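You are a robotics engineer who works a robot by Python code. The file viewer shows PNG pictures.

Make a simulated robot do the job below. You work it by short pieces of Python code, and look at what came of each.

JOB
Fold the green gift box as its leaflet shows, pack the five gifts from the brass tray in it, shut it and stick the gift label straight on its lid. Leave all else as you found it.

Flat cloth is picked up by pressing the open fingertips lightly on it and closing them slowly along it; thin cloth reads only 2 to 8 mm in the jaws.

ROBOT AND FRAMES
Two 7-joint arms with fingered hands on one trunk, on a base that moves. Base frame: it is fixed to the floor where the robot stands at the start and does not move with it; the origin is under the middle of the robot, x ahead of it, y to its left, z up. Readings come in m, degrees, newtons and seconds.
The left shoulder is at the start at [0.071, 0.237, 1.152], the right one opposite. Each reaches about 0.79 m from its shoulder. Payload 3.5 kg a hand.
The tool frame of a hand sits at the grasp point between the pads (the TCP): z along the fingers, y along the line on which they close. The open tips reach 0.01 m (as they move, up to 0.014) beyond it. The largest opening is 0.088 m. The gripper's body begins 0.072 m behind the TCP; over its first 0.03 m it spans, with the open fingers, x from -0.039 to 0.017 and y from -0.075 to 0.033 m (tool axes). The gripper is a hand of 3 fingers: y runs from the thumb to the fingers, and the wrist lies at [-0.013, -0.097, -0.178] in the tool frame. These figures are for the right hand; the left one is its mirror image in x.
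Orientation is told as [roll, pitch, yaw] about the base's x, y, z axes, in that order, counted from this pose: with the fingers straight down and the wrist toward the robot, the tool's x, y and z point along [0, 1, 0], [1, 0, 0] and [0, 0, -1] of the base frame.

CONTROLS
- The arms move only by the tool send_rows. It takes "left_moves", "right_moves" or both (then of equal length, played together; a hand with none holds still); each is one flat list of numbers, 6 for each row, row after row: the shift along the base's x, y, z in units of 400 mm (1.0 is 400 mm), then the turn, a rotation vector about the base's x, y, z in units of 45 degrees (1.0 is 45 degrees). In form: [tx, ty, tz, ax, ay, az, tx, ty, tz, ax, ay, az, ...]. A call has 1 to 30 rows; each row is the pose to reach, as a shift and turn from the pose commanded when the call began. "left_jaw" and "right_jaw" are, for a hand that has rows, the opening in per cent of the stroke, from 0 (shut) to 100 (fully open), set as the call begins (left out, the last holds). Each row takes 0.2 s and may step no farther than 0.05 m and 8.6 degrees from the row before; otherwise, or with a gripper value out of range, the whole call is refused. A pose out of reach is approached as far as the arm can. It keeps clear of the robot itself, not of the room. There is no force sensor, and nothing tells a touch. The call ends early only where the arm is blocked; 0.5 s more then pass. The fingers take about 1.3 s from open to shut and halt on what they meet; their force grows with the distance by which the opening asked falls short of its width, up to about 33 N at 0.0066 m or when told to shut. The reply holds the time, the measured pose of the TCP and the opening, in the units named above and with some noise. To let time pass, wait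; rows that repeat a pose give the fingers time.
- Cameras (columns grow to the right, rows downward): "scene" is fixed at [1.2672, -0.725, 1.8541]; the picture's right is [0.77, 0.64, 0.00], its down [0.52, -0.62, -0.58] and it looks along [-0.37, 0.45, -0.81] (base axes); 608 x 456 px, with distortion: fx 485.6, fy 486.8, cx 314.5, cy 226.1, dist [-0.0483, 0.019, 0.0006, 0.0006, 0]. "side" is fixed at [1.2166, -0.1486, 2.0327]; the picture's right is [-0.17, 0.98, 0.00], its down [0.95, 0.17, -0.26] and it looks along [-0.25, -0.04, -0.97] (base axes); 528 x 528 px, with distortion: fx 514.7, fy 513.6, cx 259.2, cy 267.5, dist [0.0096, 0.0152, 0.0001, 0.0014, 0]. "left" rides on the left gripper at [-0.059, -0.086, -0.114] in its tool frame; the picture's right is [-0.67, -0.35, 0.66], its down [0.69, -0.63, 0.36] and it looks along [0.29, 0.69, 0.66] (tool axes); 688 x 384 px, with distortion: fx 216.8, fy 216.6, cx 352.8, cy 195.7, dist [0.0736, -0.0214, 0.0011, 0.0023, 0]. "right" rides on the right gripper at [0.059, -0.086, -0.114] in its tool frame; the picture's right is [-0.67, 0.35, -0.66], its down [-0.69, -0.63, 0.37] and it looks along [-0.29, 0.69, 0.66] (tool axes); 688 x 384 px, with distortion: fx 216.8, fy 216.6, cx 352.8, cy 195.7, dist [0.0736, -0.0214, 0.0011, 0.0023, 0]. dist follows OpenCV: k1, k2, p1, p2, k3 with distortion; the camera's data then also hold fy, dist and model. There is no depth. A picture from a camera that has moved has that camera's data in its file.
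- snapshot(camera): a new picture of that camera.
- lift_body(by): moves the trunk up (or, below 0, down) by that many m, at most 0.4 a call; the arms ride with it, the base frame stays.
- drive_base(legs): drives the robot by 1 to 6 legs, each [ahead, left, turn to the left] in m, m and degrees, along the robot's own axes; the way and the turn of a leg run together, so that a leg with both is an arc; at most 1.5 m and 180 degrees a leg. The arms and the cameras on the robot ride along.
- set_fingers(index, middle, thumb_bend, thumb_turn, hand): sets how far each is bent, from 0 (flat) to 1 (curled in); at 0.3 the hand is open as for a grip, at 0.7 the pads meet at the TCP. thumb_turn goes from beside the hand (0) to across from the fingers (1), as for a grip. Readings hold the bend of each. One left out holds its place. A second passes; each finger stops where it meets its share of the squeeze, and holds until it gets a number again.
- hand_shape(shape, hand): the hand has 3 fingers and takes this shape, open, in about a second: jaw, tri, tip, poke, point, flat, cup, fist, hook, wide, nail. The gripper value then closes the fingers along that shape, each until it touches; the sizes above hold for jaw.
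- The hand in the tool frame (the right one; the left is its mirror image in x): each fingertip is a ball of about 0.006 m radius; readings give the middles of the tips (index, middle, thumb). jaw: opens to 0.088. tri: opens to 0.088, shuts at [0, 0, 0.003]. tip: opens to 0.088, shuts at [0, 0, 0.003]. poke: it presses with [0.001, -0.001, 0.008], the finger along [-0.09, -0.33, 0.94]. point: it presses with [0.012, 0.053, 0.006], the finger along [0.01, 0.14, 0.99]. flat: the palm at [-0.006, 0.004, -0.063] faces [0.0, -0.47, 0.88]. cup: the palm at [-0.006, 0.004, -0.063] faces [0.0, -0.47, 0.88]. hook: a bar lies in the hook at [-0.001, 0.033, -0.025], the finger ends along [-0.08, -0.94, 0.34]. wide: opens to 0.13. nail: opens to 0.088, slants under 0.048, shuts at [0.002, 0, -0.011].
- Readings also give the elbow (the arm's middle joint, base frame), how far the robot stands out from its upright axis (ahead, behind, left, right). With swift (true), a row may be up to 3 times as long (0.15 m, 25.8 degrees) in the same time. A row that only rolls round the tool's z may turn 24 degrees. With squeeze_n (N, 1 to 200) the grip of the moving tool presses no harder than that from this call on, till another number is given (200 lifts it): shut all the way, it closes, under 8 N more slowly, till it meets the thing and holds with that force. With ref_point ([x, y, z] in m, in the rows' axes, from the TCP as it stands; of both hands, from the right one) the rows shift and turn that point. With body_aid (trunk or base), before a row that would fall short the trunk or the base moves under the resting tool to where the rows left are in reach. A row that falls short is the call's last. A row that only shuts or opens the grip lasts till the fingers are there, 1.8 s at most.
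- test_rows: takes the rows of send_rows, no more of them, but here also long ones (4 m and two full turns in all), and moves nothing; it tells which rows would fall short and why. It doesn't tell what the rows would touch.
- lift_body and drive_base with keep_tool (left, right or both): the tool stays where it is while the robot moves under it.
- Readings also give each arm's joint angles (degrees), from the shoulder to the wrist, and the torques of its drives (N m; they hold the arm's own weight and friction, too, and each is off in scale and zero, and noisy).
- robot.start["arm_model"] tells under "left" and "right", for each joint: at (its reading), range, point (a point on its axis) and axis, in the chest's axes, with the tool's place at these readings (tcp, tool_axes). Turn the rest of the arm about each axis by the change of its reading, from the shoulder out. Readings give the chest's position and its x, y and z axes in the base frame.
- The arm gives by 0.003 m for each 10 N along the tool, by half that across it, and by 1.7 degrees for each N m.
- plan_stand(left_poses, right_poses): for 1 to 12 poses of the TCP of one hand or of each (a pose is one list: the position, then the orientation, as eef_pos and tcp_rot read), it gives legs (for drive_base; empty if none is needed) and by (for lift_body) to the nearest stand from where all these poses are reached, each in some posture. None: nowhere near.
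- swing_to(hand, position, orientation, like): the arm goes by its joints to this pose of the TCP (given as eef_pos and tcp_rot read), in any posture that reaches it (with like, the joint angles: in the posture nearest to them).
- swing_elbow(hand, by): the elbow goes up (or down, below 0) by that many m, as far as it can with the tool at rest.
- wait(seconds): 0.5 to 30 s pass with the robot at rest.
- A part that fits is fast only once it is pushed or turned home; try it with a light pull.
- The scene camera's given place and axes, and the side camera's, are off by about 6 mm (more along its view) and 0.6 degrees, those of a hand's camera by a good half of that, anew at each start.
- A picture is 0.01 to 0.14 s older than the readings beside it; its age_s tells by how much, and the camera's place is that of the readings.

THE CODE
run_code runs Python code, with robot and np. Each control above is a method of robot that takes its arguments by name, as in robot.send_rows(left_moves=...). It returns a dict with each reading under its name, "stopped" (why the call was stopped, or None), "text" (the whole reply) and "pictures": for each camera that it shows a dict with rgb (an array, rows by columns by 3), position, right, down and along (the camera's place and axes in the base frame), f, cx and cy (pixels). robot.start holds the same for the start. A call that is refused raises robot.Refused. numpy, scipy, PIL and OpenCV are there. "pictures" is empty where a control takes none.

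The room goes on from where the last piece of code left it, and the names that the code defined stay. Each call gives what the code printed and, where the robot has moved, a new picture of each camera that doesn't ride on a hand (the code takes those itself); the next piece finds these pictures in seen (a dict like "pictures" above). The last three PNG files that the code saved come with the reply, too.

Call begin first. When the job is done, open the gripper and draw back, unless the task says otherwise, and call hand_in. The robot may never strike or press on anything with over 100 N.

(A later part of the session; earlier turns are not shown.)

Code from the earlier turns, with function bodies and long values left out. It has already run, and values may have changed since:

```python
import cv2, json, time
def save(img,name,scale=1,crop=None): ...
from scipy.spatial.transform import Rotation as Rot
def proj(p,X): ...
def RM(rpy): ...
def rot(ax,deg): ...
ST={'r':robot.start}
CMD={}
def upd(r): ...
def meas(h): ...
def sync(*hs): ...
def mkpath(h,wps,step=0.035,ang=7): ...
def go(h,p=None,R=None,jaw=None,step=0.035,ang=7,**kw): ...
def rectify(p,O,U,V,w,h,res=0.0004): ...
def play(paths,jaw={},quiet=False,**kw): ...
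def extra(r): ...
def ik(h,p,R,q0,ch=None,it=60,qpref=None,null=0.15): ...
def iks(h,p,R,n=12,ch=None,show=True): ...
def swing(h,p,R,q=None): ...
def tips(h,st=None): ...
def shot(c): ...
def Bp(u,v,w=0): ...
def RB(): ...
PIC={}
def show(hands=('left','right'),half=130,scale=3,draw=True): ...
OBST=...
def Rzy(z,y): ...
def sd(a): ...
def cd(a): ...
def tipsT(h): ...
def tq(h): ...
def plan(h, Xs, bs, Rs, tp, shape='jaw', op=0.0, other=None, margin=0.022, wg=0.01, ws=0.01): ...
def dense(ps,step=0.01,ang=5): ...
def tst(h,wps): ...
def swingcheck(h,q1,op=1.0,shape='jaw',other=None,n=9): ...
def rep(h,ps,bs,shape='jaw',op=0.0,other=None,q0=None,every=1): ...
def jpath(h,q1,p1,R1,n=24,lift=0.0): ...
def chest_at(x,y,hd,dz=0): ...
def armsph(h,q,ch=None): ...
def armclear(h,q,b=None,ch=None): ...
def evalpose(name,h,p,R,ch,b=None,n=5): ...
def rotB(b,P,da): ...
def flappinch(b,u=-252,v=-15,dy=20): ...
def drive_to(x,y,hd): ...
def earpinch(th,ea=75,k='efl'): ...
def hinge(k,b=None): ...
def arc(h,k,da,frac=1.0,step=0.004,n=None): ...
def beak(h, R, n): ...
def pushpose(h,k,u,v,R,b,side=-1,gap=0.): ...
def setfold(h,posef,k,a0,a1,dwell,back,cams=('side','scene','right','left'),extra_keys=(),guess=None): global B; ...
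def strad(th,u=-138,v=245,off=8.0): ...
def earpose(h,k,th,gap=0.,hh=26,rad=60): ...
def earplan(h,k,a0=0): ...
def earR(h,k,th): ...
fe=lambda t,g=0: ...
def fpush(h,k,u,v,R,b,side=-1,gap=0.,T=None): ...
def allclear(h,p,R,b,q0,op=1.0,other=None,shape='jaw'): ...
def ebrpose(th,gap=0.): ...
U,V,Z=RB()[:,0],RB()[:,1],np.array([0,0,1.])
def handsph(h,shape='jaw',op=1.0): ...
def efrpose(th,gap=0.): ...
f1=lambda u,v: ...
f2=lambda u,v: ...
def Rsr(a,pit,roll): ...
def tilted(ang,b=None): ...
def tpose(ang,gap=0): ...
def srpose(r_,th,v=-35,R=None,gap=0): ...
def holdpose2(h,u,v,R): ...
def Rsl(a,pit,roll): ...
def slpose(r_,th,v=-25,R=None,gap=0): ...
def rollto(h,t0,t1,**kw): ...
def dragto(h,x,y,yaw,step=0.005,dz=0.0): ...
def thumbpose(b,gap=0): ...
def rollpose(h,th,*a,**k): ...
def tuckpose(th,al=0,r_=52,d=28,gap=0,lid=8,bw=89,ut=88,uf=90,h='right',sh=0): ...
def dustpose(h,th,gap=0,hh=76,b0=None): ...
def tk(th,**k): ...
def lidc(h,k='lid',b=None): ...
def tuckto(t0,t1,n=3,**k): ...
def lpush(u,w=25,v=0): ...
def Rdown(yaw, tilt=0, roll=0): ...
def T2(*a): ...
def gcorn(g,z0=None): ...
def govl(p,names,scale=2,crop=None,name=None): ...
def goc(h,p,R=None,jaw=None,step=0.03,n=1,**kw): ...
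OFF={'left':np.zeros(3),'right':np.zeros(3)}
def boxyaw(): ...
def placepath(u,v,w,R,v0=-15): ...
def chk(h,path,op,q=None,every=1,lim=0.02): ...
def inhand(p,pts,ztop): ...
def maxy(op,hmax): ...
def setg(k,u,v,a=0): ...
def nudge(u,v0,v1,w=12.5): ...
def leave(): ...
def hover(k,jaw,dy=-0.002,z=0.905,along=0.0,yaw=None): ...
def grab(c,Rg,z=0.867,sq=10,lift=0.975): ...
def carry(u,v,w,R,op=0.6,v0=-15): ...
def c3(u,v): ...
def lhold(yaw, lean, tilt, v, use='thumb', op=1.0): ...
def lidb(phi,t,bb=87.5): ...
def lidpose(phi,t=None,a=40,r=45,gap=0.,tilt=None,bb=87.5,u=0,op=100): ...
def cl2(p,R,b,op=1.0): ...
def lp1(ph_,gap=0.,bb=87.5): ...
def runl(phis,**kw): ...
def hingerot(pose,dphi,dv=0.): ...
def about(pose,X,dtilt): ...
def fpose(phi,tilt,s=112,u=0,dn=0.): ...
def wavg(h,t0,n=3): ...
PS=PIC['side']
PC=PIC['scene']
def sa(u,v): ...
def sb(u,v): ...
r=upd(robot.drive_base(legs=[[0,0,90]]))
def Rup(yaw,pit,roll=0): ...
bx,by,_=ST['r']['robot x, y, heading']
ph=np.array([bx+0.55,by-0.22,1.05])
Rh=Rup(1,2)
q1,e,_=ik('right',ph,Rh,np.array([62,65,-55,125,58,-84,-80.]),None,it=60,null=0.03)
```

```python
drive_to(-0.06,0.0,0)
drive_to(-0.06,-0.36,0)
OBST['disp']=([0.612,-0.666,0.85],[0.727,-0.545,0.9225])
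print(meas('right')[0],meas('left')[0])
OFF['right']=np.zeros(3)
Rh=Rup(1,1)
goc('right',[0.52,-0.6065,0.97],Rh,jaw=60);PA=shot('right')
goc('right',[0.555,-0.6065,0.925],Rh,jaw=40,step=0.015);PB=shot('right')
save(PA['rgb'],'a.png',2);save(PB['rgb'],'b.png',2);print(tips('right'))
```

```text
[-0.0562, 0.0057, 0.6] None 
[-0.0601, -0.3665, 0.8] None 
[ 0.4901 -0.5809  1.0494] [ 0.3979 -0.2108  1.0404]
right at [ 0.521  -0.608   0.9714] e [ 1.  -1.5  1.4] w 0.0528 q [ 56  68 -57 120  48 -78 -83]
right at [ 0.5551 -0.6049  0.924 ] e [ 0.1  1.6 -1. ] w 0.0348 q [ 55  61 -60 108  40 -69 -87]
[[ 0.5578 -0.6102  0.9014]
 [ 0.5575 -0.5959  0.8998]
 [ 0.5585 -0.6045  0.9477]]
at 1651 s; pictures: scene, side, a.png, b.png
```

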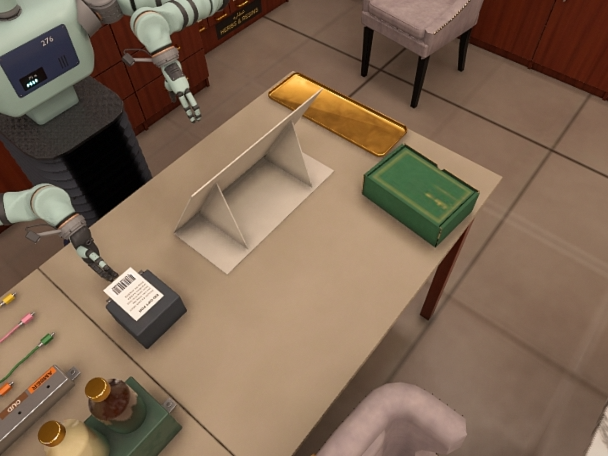

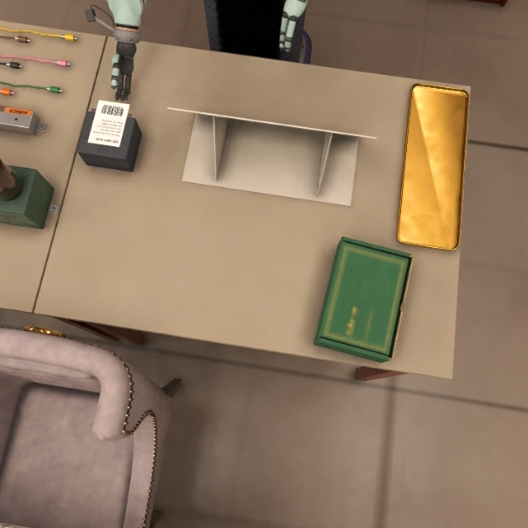

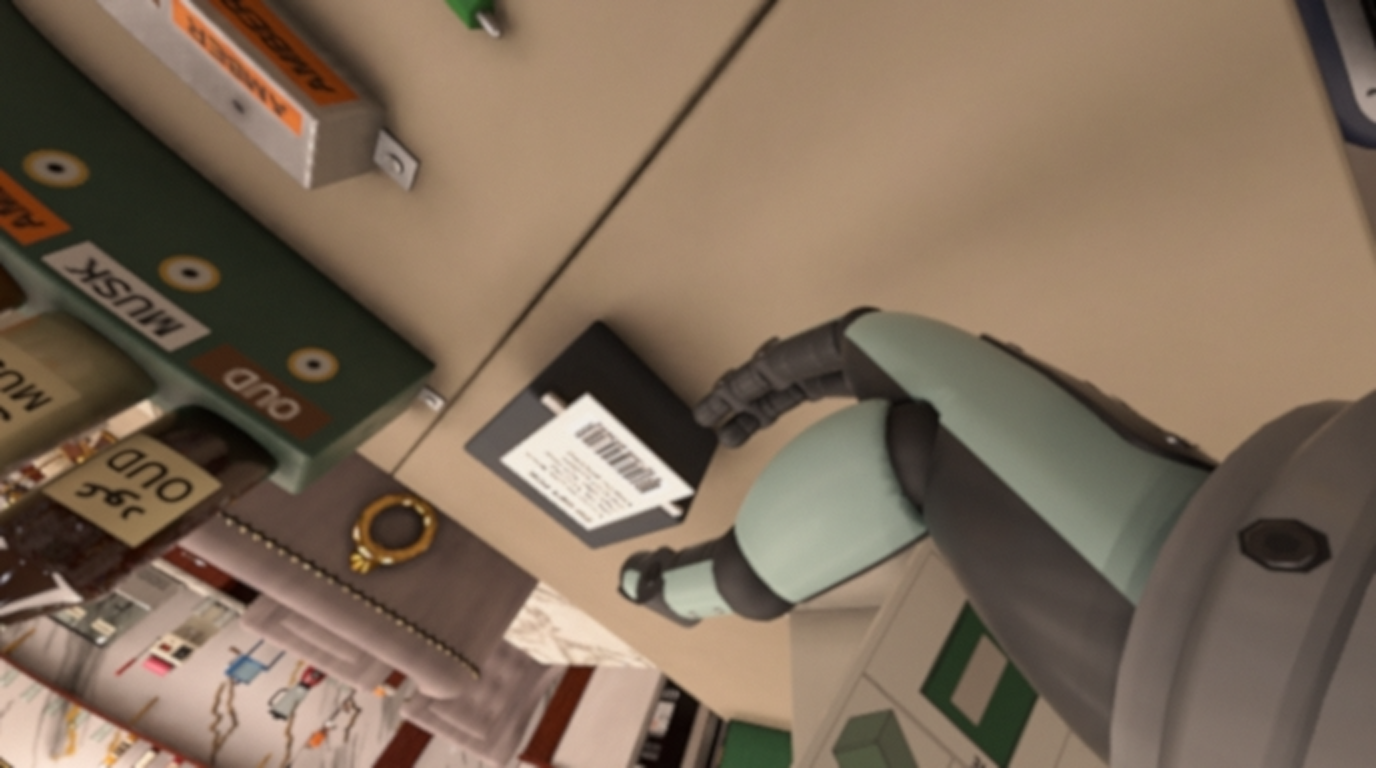

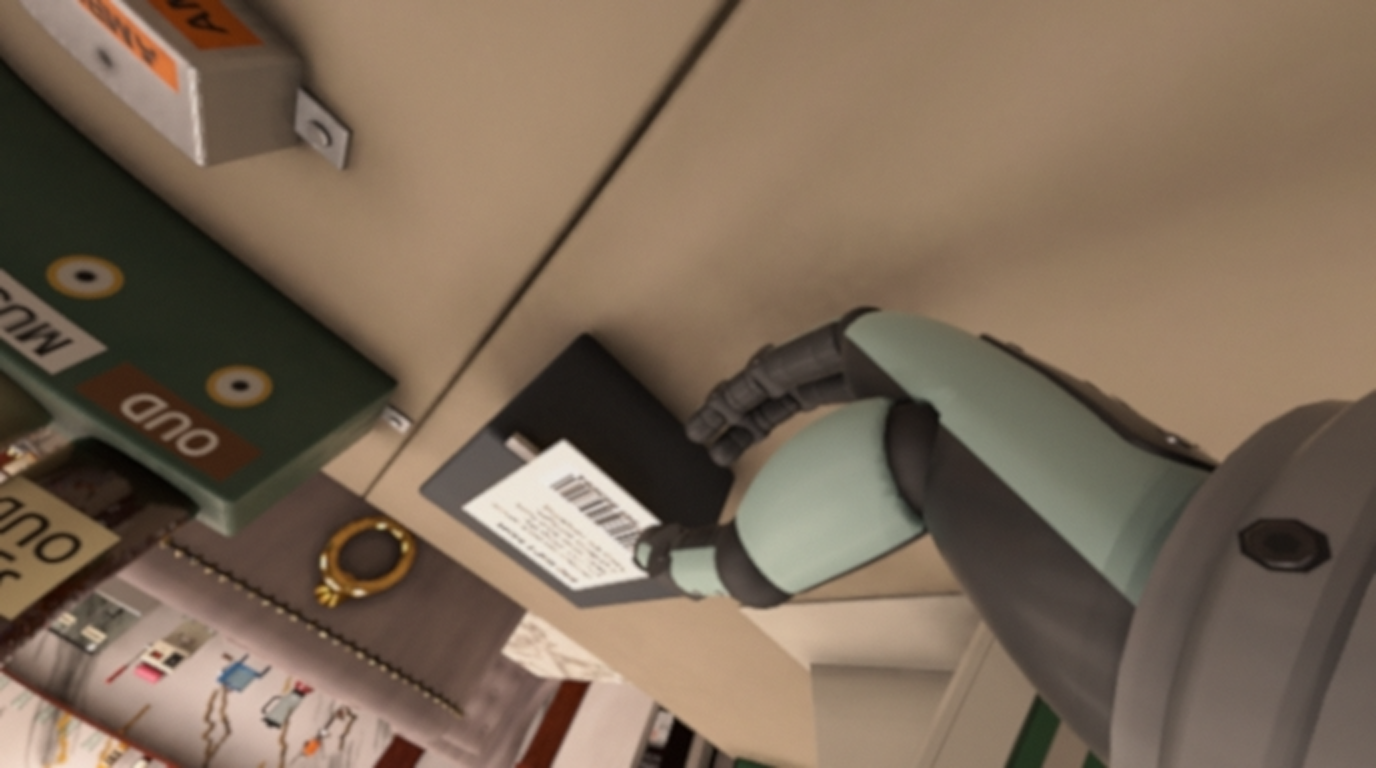

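```python
LC=np.array([[0.5848,-0.6452,0.9235],[0.5844,-0.5678,0.9235],[0.6987,-0.5657,0.9235],[0.7016,-0.6431,0.9235]])
print('A',np.round(proj(PA,LC)*2+0.5));print('B',np.round(proj(PB,LC)*2+0.5))
goc('right',[0.56,-0.58,0.985],Rup(1,15),jaw=60,step=0.015);PD=shot('right');print('D',np.round(proj(PD,LC)*2+0.5))
def crop3(p,c,s=6,hw=60):
    x,y=np.round(proj(p,c[None])[0]).astype(int);im=cv2.resize(p['rgb'][y-hw:y+hw,x-hw:x+hw],None,fx=s,fy=s,interpolation=cv2.INTER_CUBIC).copy()
    uv=(proj(p,LC)-[x-hw,y-hw]+0.5)*s-0.5;cv2.polylines(im,[np.round(uv*16).astype(np.int32)],True,(255,0,0),1,cv2.LINE_AA,4);return im
save(np.hstack([crop3(p,LC.mean(0)-[0.02,0,0],4,70) for p in (PA,PB,PD)]),'a.png',1)
```

```text
A [[586. 382.]
 [694. 484.]
 [588. 523.]
 [498. 452.]]
B [[568. 426.]
 [712. 554.]
 [578. 582.]
 [464. 499.]]
right at [ 0.5596 -0.5785  0.9859] e [-0.4  1.5  0.9] w 0.0522 q [ 70  61 -60 105  74 -85 -92]
D [[583. 309.]
 [701. 427.]
 [566. 518.]
 [456. 435.]]
at 1653 s; pictures: scene, side, a.png
```

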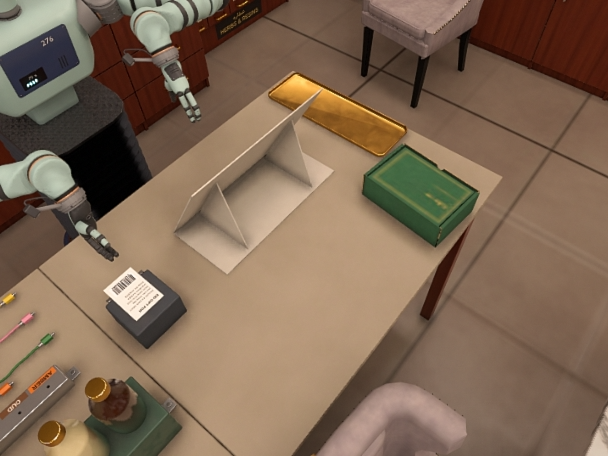

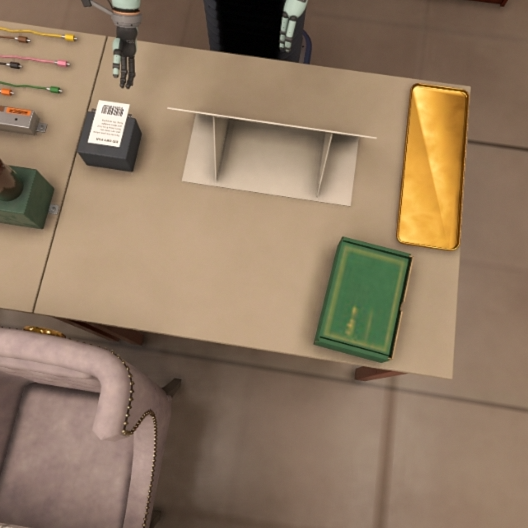

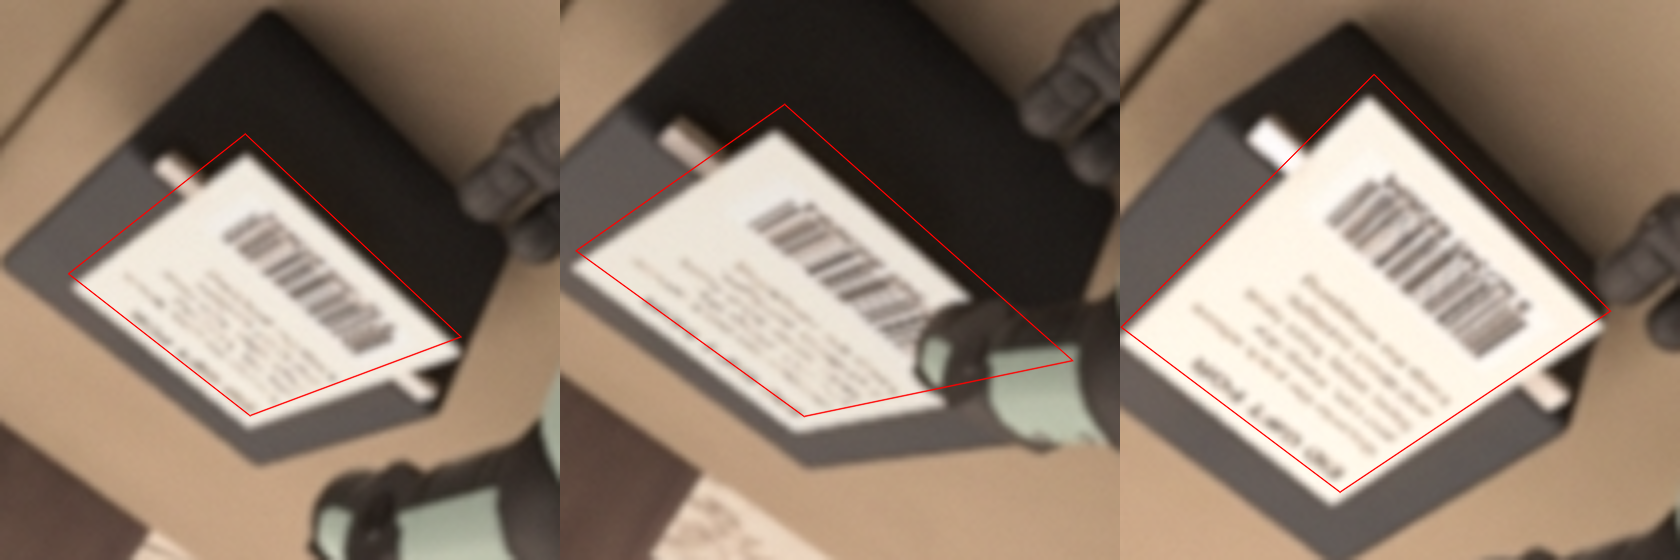

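```python
from scipy.optimize import least_squares
def labR(x): return rot('z',x[3])@rot('y',x[4])@rot('x',x[5])
def labC(x,L=0.1155,Wd=0.0774):
    # x: centre, yaw, pitch(down at far end), roll ; corners near-right, near-left, far-left, far-right
    return np.array([[-L/2,-Wd/2,0],[-L/2,Wd/2,0],[L/2,Wd/2,0],[L/2,-Wd/2,0]])@labR(x).T+x[:3]
def labfit(pics,x0,free=(0,1,2,3),size=False,rgs=(9,6,3,2),thr=0.18,verbose=True,sz=(0.1155,0.0774)):
    x=np.array(list(x0)+list(sz),float);free=list(free)+([6,7] if size else [])
    ts=np.linspace(0.06,0.94,24)
    def pts(x):
        C=labC(x,x[6],x[7]);return np.vstack([C[i]+ts[:,None]*(C[(i+1)%4]-C[i]) for i in range(4)]),np.repeat([C[(i+1)%4]-C[i] for i in range(4)],len(ts),0)
    for rg in rgs:
        obs=[];X,D=pts(x)
        for p in pics:
            g=p['rgb'].astype(np.float32).min(-1)/255;uv=proj(p,X);t=proj(p,X+D*0.01)-uv;t/=np.linalg.norm(t,axis=1)[:,None];n=np.c_[-t[:,1],t[:,0]]
            n*=np.sign(((uv-proj(p,x[None,:3]))*n).sum(1))[:,None]
            s=np.linspace(-rg,rg,8*int(rg)+1);sm=lambda o:cv2.remap(g,*[(uv[:,None,k]+n[:,None,k]*(s+o)).astype(np.float32) for k in (0,1)],cv2.INTER_LINEAR)
            gr=sm(-0.8)-sm(0.8);j=np.argmax(gr*np.exp(-0.15*(s/rg)**2),1);ii=np.arange(len(j));ins=sm(-2)[ii,j]
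            H_,W_=g.shape;ok=(gr[ii,j]>thr*0.5)&(ins>0.72*np.percentile(ins,80))&(j>0)&(j<len(s)-1)&(uv[:,0]>4)&(uv[:,0]<W_-4)&(uv[:,1]>4)&(uv[:,1]<H_-4)
            obs.append((p,ok,(uv+n*s[j][:,None])[ok],n[ok]))
        sc=np.array([1e-3,1e-3,1e-3,1,1,1,1e-3,1e-3])
        def res(d):
            y=x.copy();y[free]+=d*sc[free];X,_=pts(y);return np.concatenate([((proj(p,X[ok])-e)*n).sum(1) for p,ok,e,n in obs]+[d*0.01])
        o=least_squares(res,np.zeros(len(free)),loss='cauchy',f_scale=0.5);x[free]+=o.x*sc[free]
    if verbose: print('label',np.round(x[:3],4),np.round(x[3:6],2),np.round(x[6:],4),'n',[int(o_[1].sum()) for o_ in obs],'med',round(np.median(np.abs(o.fun)),2))
    return x
def labshow(pics,x,name='a.png',s=4,hw=70):
    ims=[]
    for p in pics:
        C=labC(x,*x[6:8]);c=np.round(proj(p,C).mean(0)).astype(int);H_,W_=p['rgb'].shape[:2];cx=int(np.clip(c[0],hw,W_-hw));cy=int(np.clip(c[1],hw,H_-hw))
        im=cv2.resize(p['rgb'][cy-hw:cy+hw,cx-hw:cx+hw],None,fx=s,fy=s,interpolation=cv2.INTER_CUBIC).copy()
        X=np.vstack([C[i]+np.linspace(0,1,8)[:,None]*(C[(i+1)%4]-C[i]) for i in range(4)])
        uv=(proj(p,X)-[cx-hw,cy-hw]+0.5)*s-0.5;cv2.polylines(im,[np.round(uv*16).astype(np.int32)],True,(255,0,0),1,cv2.LINE_AA,4);ims.append(im)
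    save(np.hstack(ims),name,1)
x0=[0.6424,-0.6055,0.927,1,0,0]
xl=labfit([PA,PB,PD],x0);labfit([PA,PB,PD],xl[:6],size=True);labfit([PA,PB,PD],xl[:6],free=range(6));labfit([PS,PC],x0,rgs=(3,2),size=True)
labshow([PA,PB,PD],xl)
```

```text
label [ 0.6442 -0.6034  0.927 ] [0.78 0.   0.  ] [0.1155 0.0774] n [95, 78, 94] med 0.26
label [ 0.6438 -0.6036  0.9272] [0.78 0.   0.  ] [0.1151 0.077 ] n [95, 78, 94] med 0.25
label [ 0.6442 -0.6034  0.9269] [ 0.73 -0.02 -0.06] [0.1155 0.0774] n [95, 78, 94] med 0.27
label [ 0.6422 -0.6061  0.9238] [1.09 0.   0.  ] [0.1151 0.077 ] n [96, 96] med 0.04
at 1653 s; pictures: a.png
```

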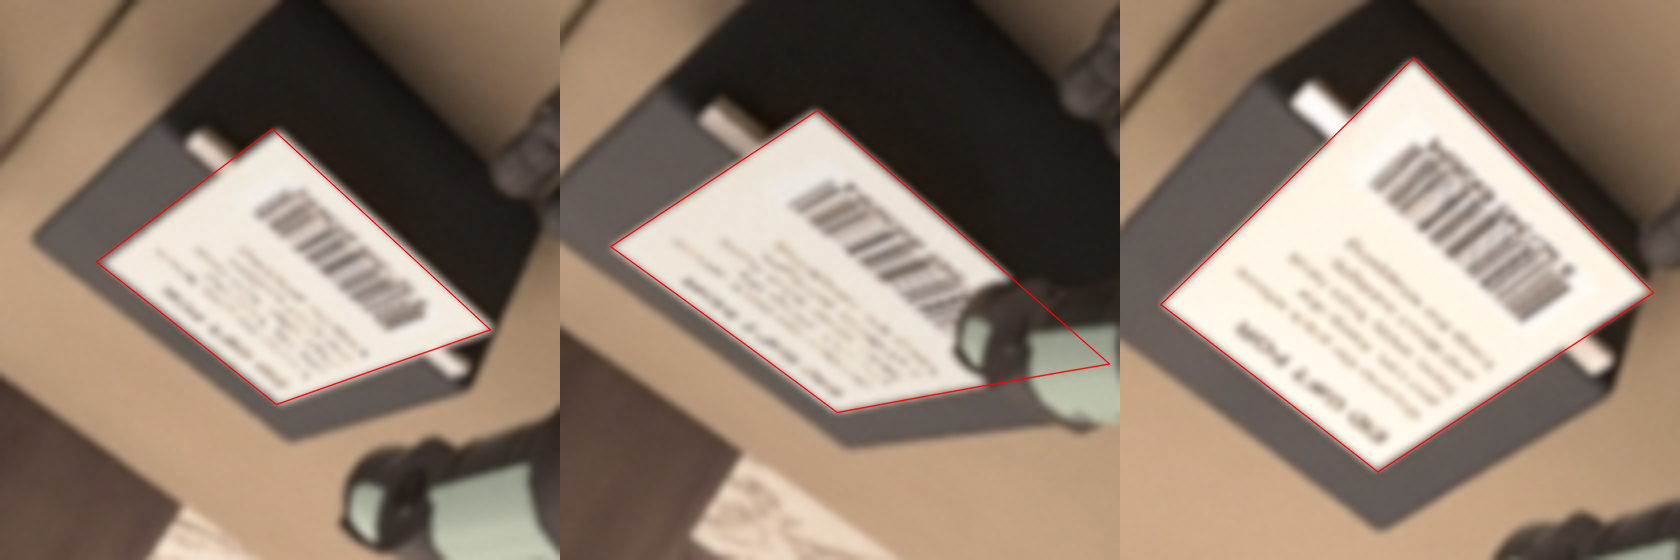

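```python
Rh=Rup(0.8,0.5)
goc('right',[0.555,-0.6042,0.9265],Rh,jaw=25,step=0.015)
goc('right',[0.5955,-0.6042,0.9262],Rh,step=0.006,n=2);print(tips('right'))
PA=shot('right');xa=labfit([PA],xl[:6])
go('right',None,None,jaw=0,squeeze_n=7)
upd(robot.wait(seconds=1));print(tips('right'),tipsT('right'),ST['r']['right_width'])
PB=shot('right');xb=labfit([PB],xa[:6],free=range(6));labshow([PA,PB],xb,s=5,hw=80)
```

```text
right at [ 0.5568 -0.6058  0.9251] e [ 1.8 -1.6 -1.4] w 0.0195 q [ 55  61 -60 108  40 -70 -86]
right at [ 0.5957 -0.6042  0.9266] e [0.2 0.  0.4] w 0.0201 q [ 59  57 -61  98  41 -65 -92]
[[ 0.5991 -0.6095  0.9092]
 [ 0.5985 -0.5948  0.9094]
 [ 0.5996 -0.6042  0.9435]]
label [ 0.6444 -0.6024  0.9273] [0.78 0.   0.  ] [0.1155 0.0774] n [76] med 0.02
right [ 0.5958 -0.6042  0.9266] [11.1, 89.5, -168.0] w 0.0001 err [ 0.7 -0.2  0.7] 0.1 q [ 59  57 -61  98  41 -65 -92]
[[ 0.5983 -0.6086  0.9218]
 [ 0.5991 -0.5956  0.9212]
 [ 0.598  -0.6042  0.9307]] [[ 0.0044  0.0048  0.0025]
 [-0.0086  0.0054  0.0035]
 [ 0.     -0.0041  0.0022]] 0.0001
label [ 0.6439 -0.6029  0.93  ] [ 0.05 -3.72 -1.66] [0.1155 0.0774] n [76] med 0.02
at 1659 s; pictures: scene, side, a.png
```

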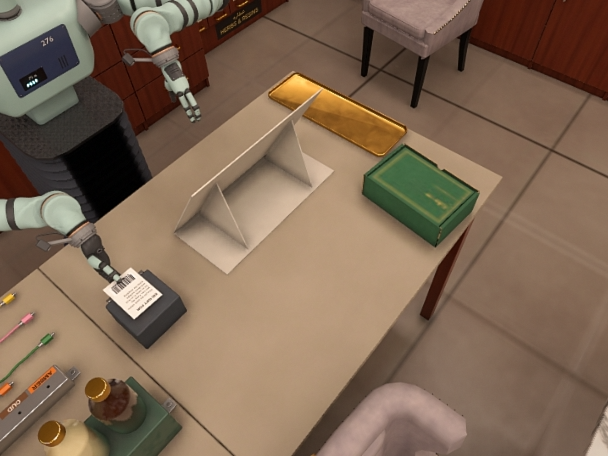

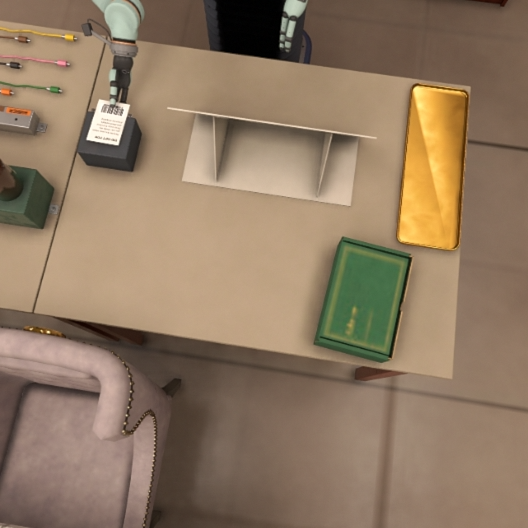

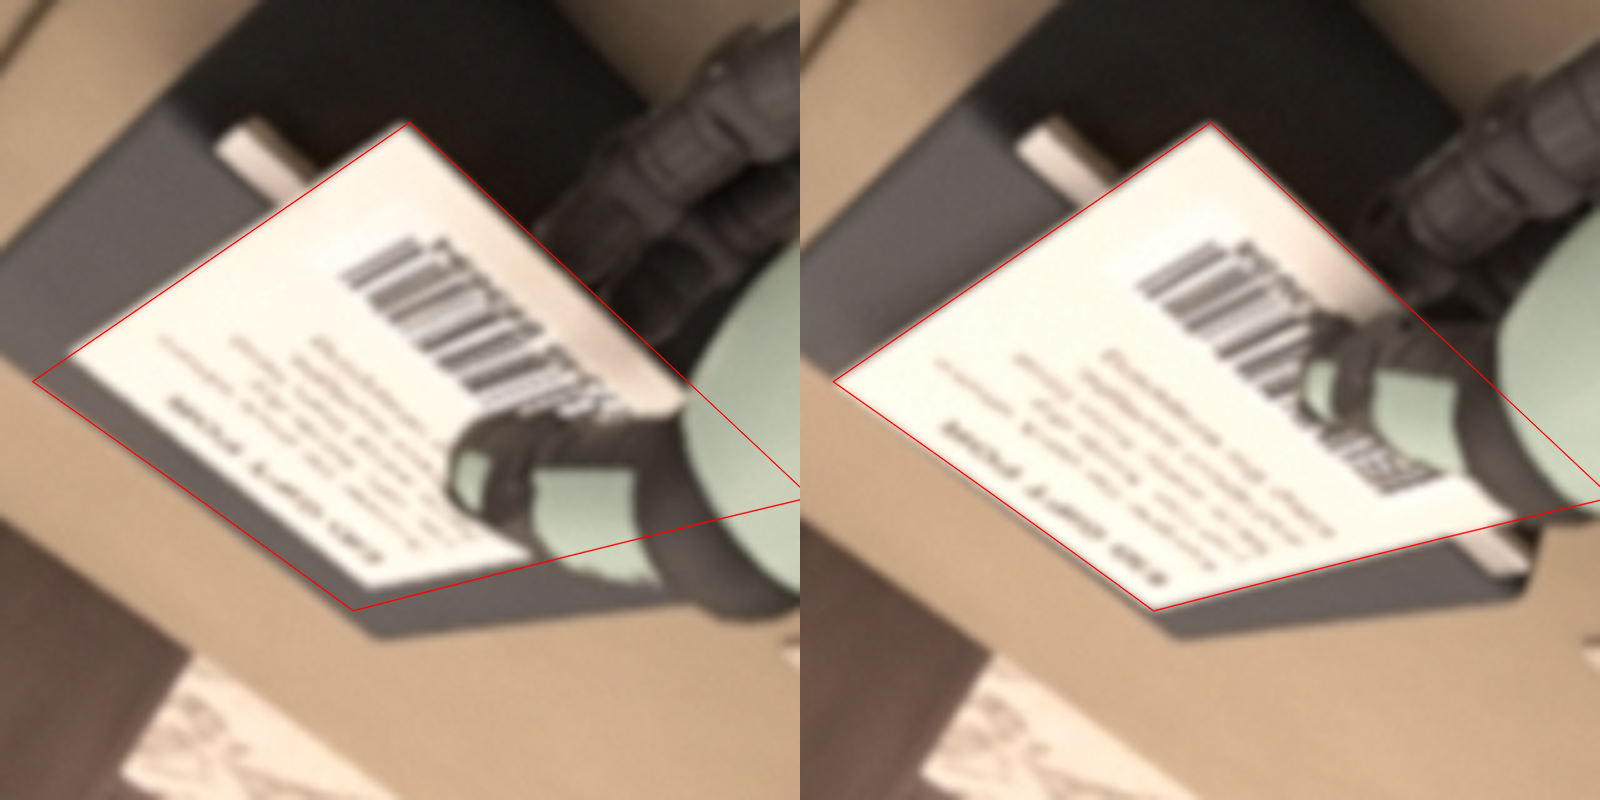

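```python
def lab_in_hand(p,x):
    pT=np.array(p['st']['right_eef_pos']);RT=RM(p['st']['right_tcp_rot']);return RT.T@(x[:3]-pT),RT.T@labR(x)
def lab_from_hand(LH,pose=None):
    pT,RT=pose or meas('right');e=Rot.from_matrix(RT@LH[1]).as_euler('ZYX',degrees=True);return np.r_[pT+RT@LH[0],e]
def labupd(v=True):
    global LH,xh,PH
    PH=shot('right');xh=labfit([PH],lab_from_hand(LH),free=range(6),verbose=v);LH=lab_in_hand(PH,xh)
    print('in hand',np.round(LH[0]*1000,1),np.round(Rot.from_matrix(Rup(0,0)@LH[1]).as_euler('ZYX',degrees=True),1));return PH
LH=lab_in_hand(PB,xb)
go('right',CMD['right'][0]+[-0.003,0,0.012],step=0.002);Pa=labupd();xa=xh
go('right',CMD['right'][0]+[-0.03,0,0.04],step=0.006);Pb=labupd()
labshow([Pa],xa,'a.png',s=5,hw=80);labshow([Pb],xh,'b.png',s=5,hw=80);print(tipsT('right'))
```

```text
right [ 0.5906 -0.6043  0.9381] [10.6, 89.5, -168.5] w 0.0001 err [-1.5 -0.3  0.2] 0.1 q [ 60  59 -61 100  43 -66 -92]
label [ 0.641  -0.6036  0.9431] [ 0.01 -3.93 -1.82] [0.1155 0.0774] n [78] med 0.04
in hand [ 0.1 -5.5 50.4] [-0.9 -4.4 -1.7]
right [ 0.5628 -0.6048  0.9778] [7.5, 89.4, -171.5] w 0.0001 err [ 0.7 -0.8 -0.1] 0.2 q [ 61  64 -59 111  49 -73 -88]
label [ 0.6111 -0.604   0.9821] [ 0.17 -3.9  -1.8 ] [0.1155 0.0774] n [77] med 0.02
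in hand [ 0.1 -4.8 48.3] [-0.8 -4.5 -1.7]
[[ 0.0044  0.0048  0.0025]
 [-0.0086  0.0054  0.0035]
 [ 0.     -0.0041  0.0022]]
at 1663 s; pictures: scene, side, a.png, b.png
```

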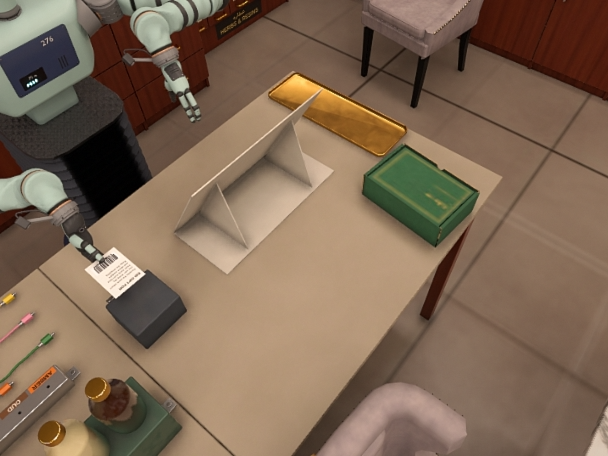

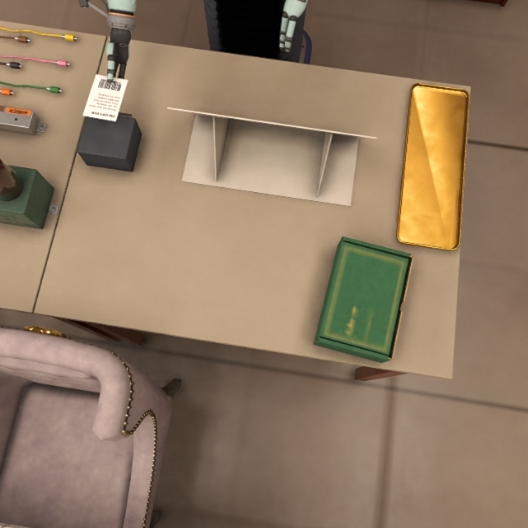

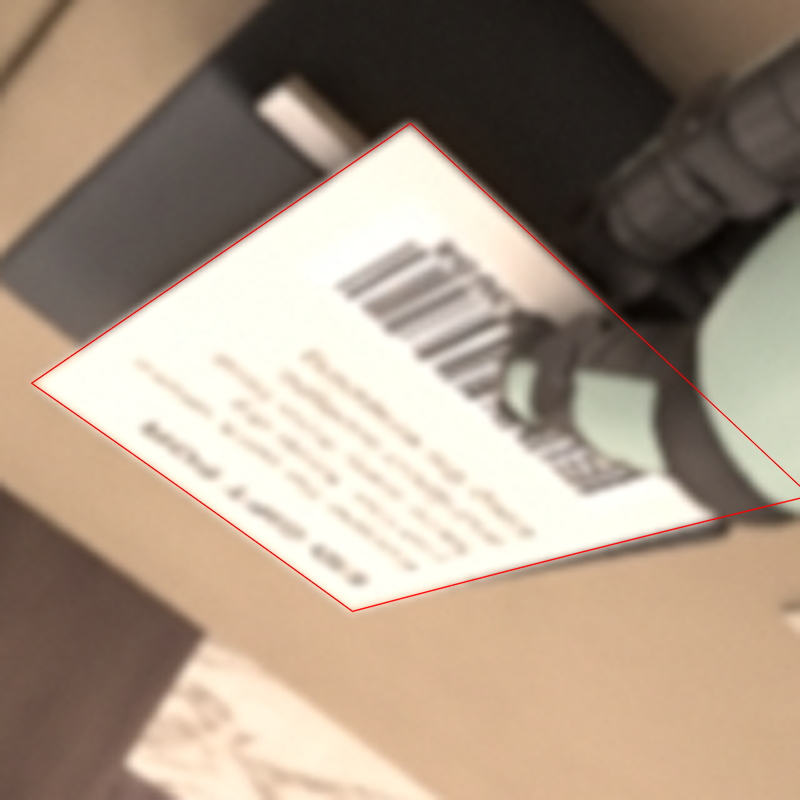

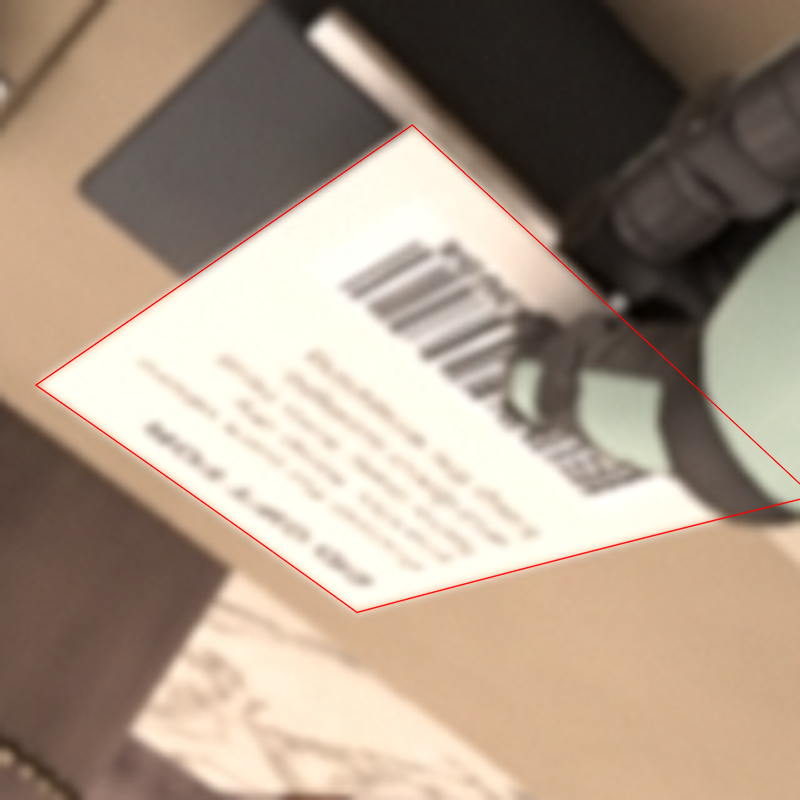

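```python
go('right',[0.49,-0.59,1.05],Rup(1,0),step=0.015)
drive_to(-0.10,-0.36,0)
drive_to(-0.10,0.62,0);labupd(False)
r=upd(robot.drive_base(legs=[[0,0,-90]]));sync();print(r['robot x, y, heading'],r['stopped'],extra(r));labupd(False)
drive_to(0.05,0.78,-90)
drive_to(1.0,0.78,-90);labupd(False)
print(meas('right')[0],meas('left')[0]);save(PH['rgb'],'a.png',2)
```

```text
right [ 0.4891 -0.5899  1.0488] [103.4, 89.9, -75.6] w 0.0001 err [-0.9  0.1 -1.2] 0.1 q [ 65  73 -55 130  62 -90 -76]
[-0.1013, -0.3617, -0.2] None 
[-0.0922, 0.6261, -0.8] None 
in hand [-1.6 -4.9 50. ] [-0.1 -4.8 -0. ]
[-0.0955, 0.6243, -90.1] None 
in hand [-1.8 -5.5 51.8] [-0.4 -4.6 -0.6]
[0.049, 0.7825, -89.7] None 
[0.996, 0.7769, -89.9] None 
in hand [-1.7 -5.3 49.7] [ 0.4 -4.7 -0.5]
[0.7679 0.229  1.0498] [1.1503 0.3162 1.0391]
at 1683 s; pictures: scene, side, a.png
```

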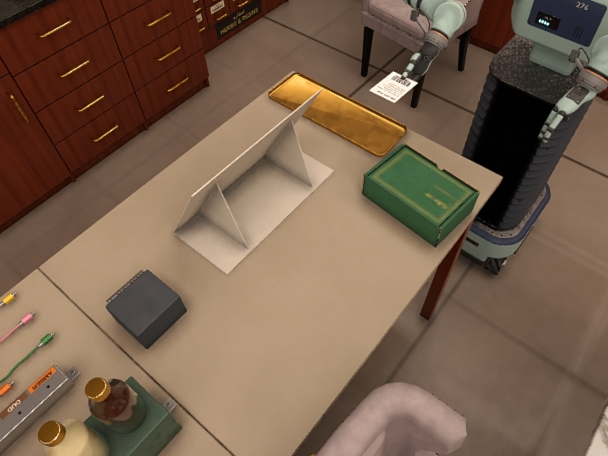

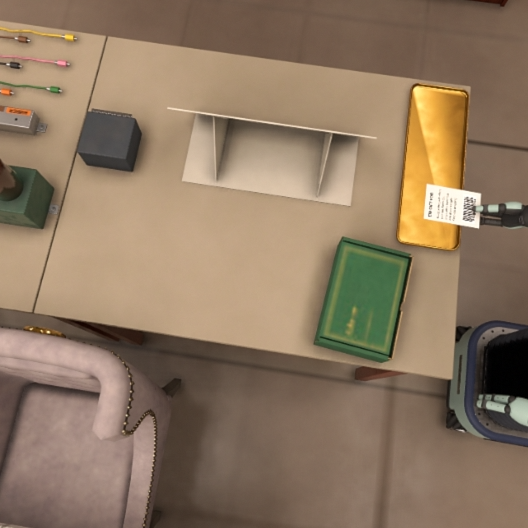

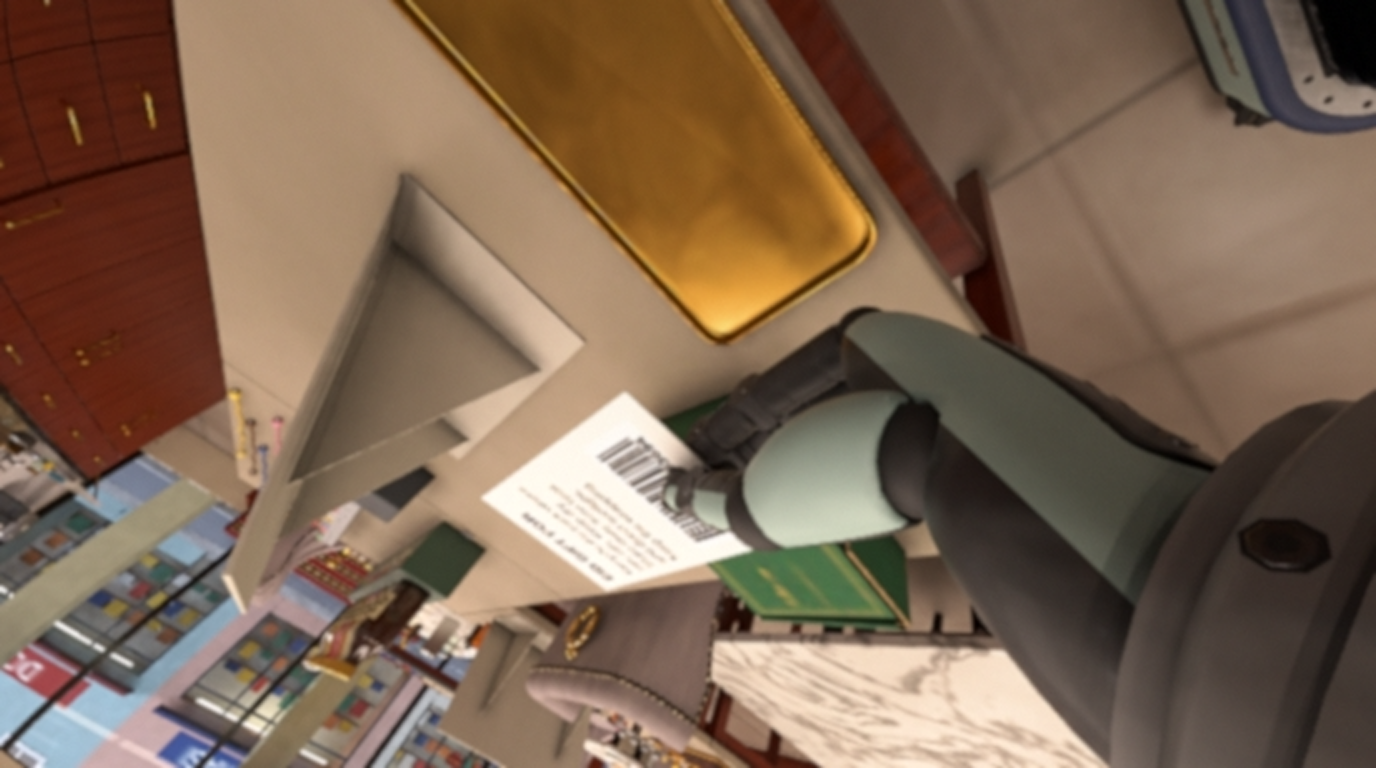

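```python
go('right',[0.94,0.229,1.05],Rup(-95,0),step=0.015)
drive_to(1.0,0.60,-90)
go('right',[0.95,0.13,1.04],Rup(-95,12),step=0.012)
B=lidb(-1,88,90);B.update(x=0.9585,y=0.0513,yaw=-185.25)
show(hands=('left','right'),draw=False);labupd()
z_=0.9285
def rb(p,z=z_,res=0.00025): return rectify(p,Bp(-140,100,0)*[1,1,0]+[0,0,z],RB()[:,0],-RB()[:,1],0.28,0.2,res)
save(np.vstack([rb(PIC['left']),rb(PIC['scene'])]),'a.png',1)
```

```text
right [0.9435 0.2273 1.0498] [68.1, 89.8, 153.4] w 0.0001 err [ 3.5 -1.7 -0.2] 0.4 q [  82   37  -66  115   74 -125  -46]
[1.0037, 0.5984, -89.7] None 
right [0.9509 0.1325 1.0399] [0.4, 78.0, 85.7] w 0.0001 err [ 0.9  2.5 -0.1] 0.3 q [  89   38  -69  126  100 -134  -26]
label [0.9488 0.0837 1.0348] [-94.14   6.86  -1.34] [0.1155 0.0774] n [76] med 0.02
in hand [-1.9 -5.1 48.9] [ 0.6 -5.1 -1.4]
at 1690 s; pictures: scene, side, left.png, right.png, a.png
```

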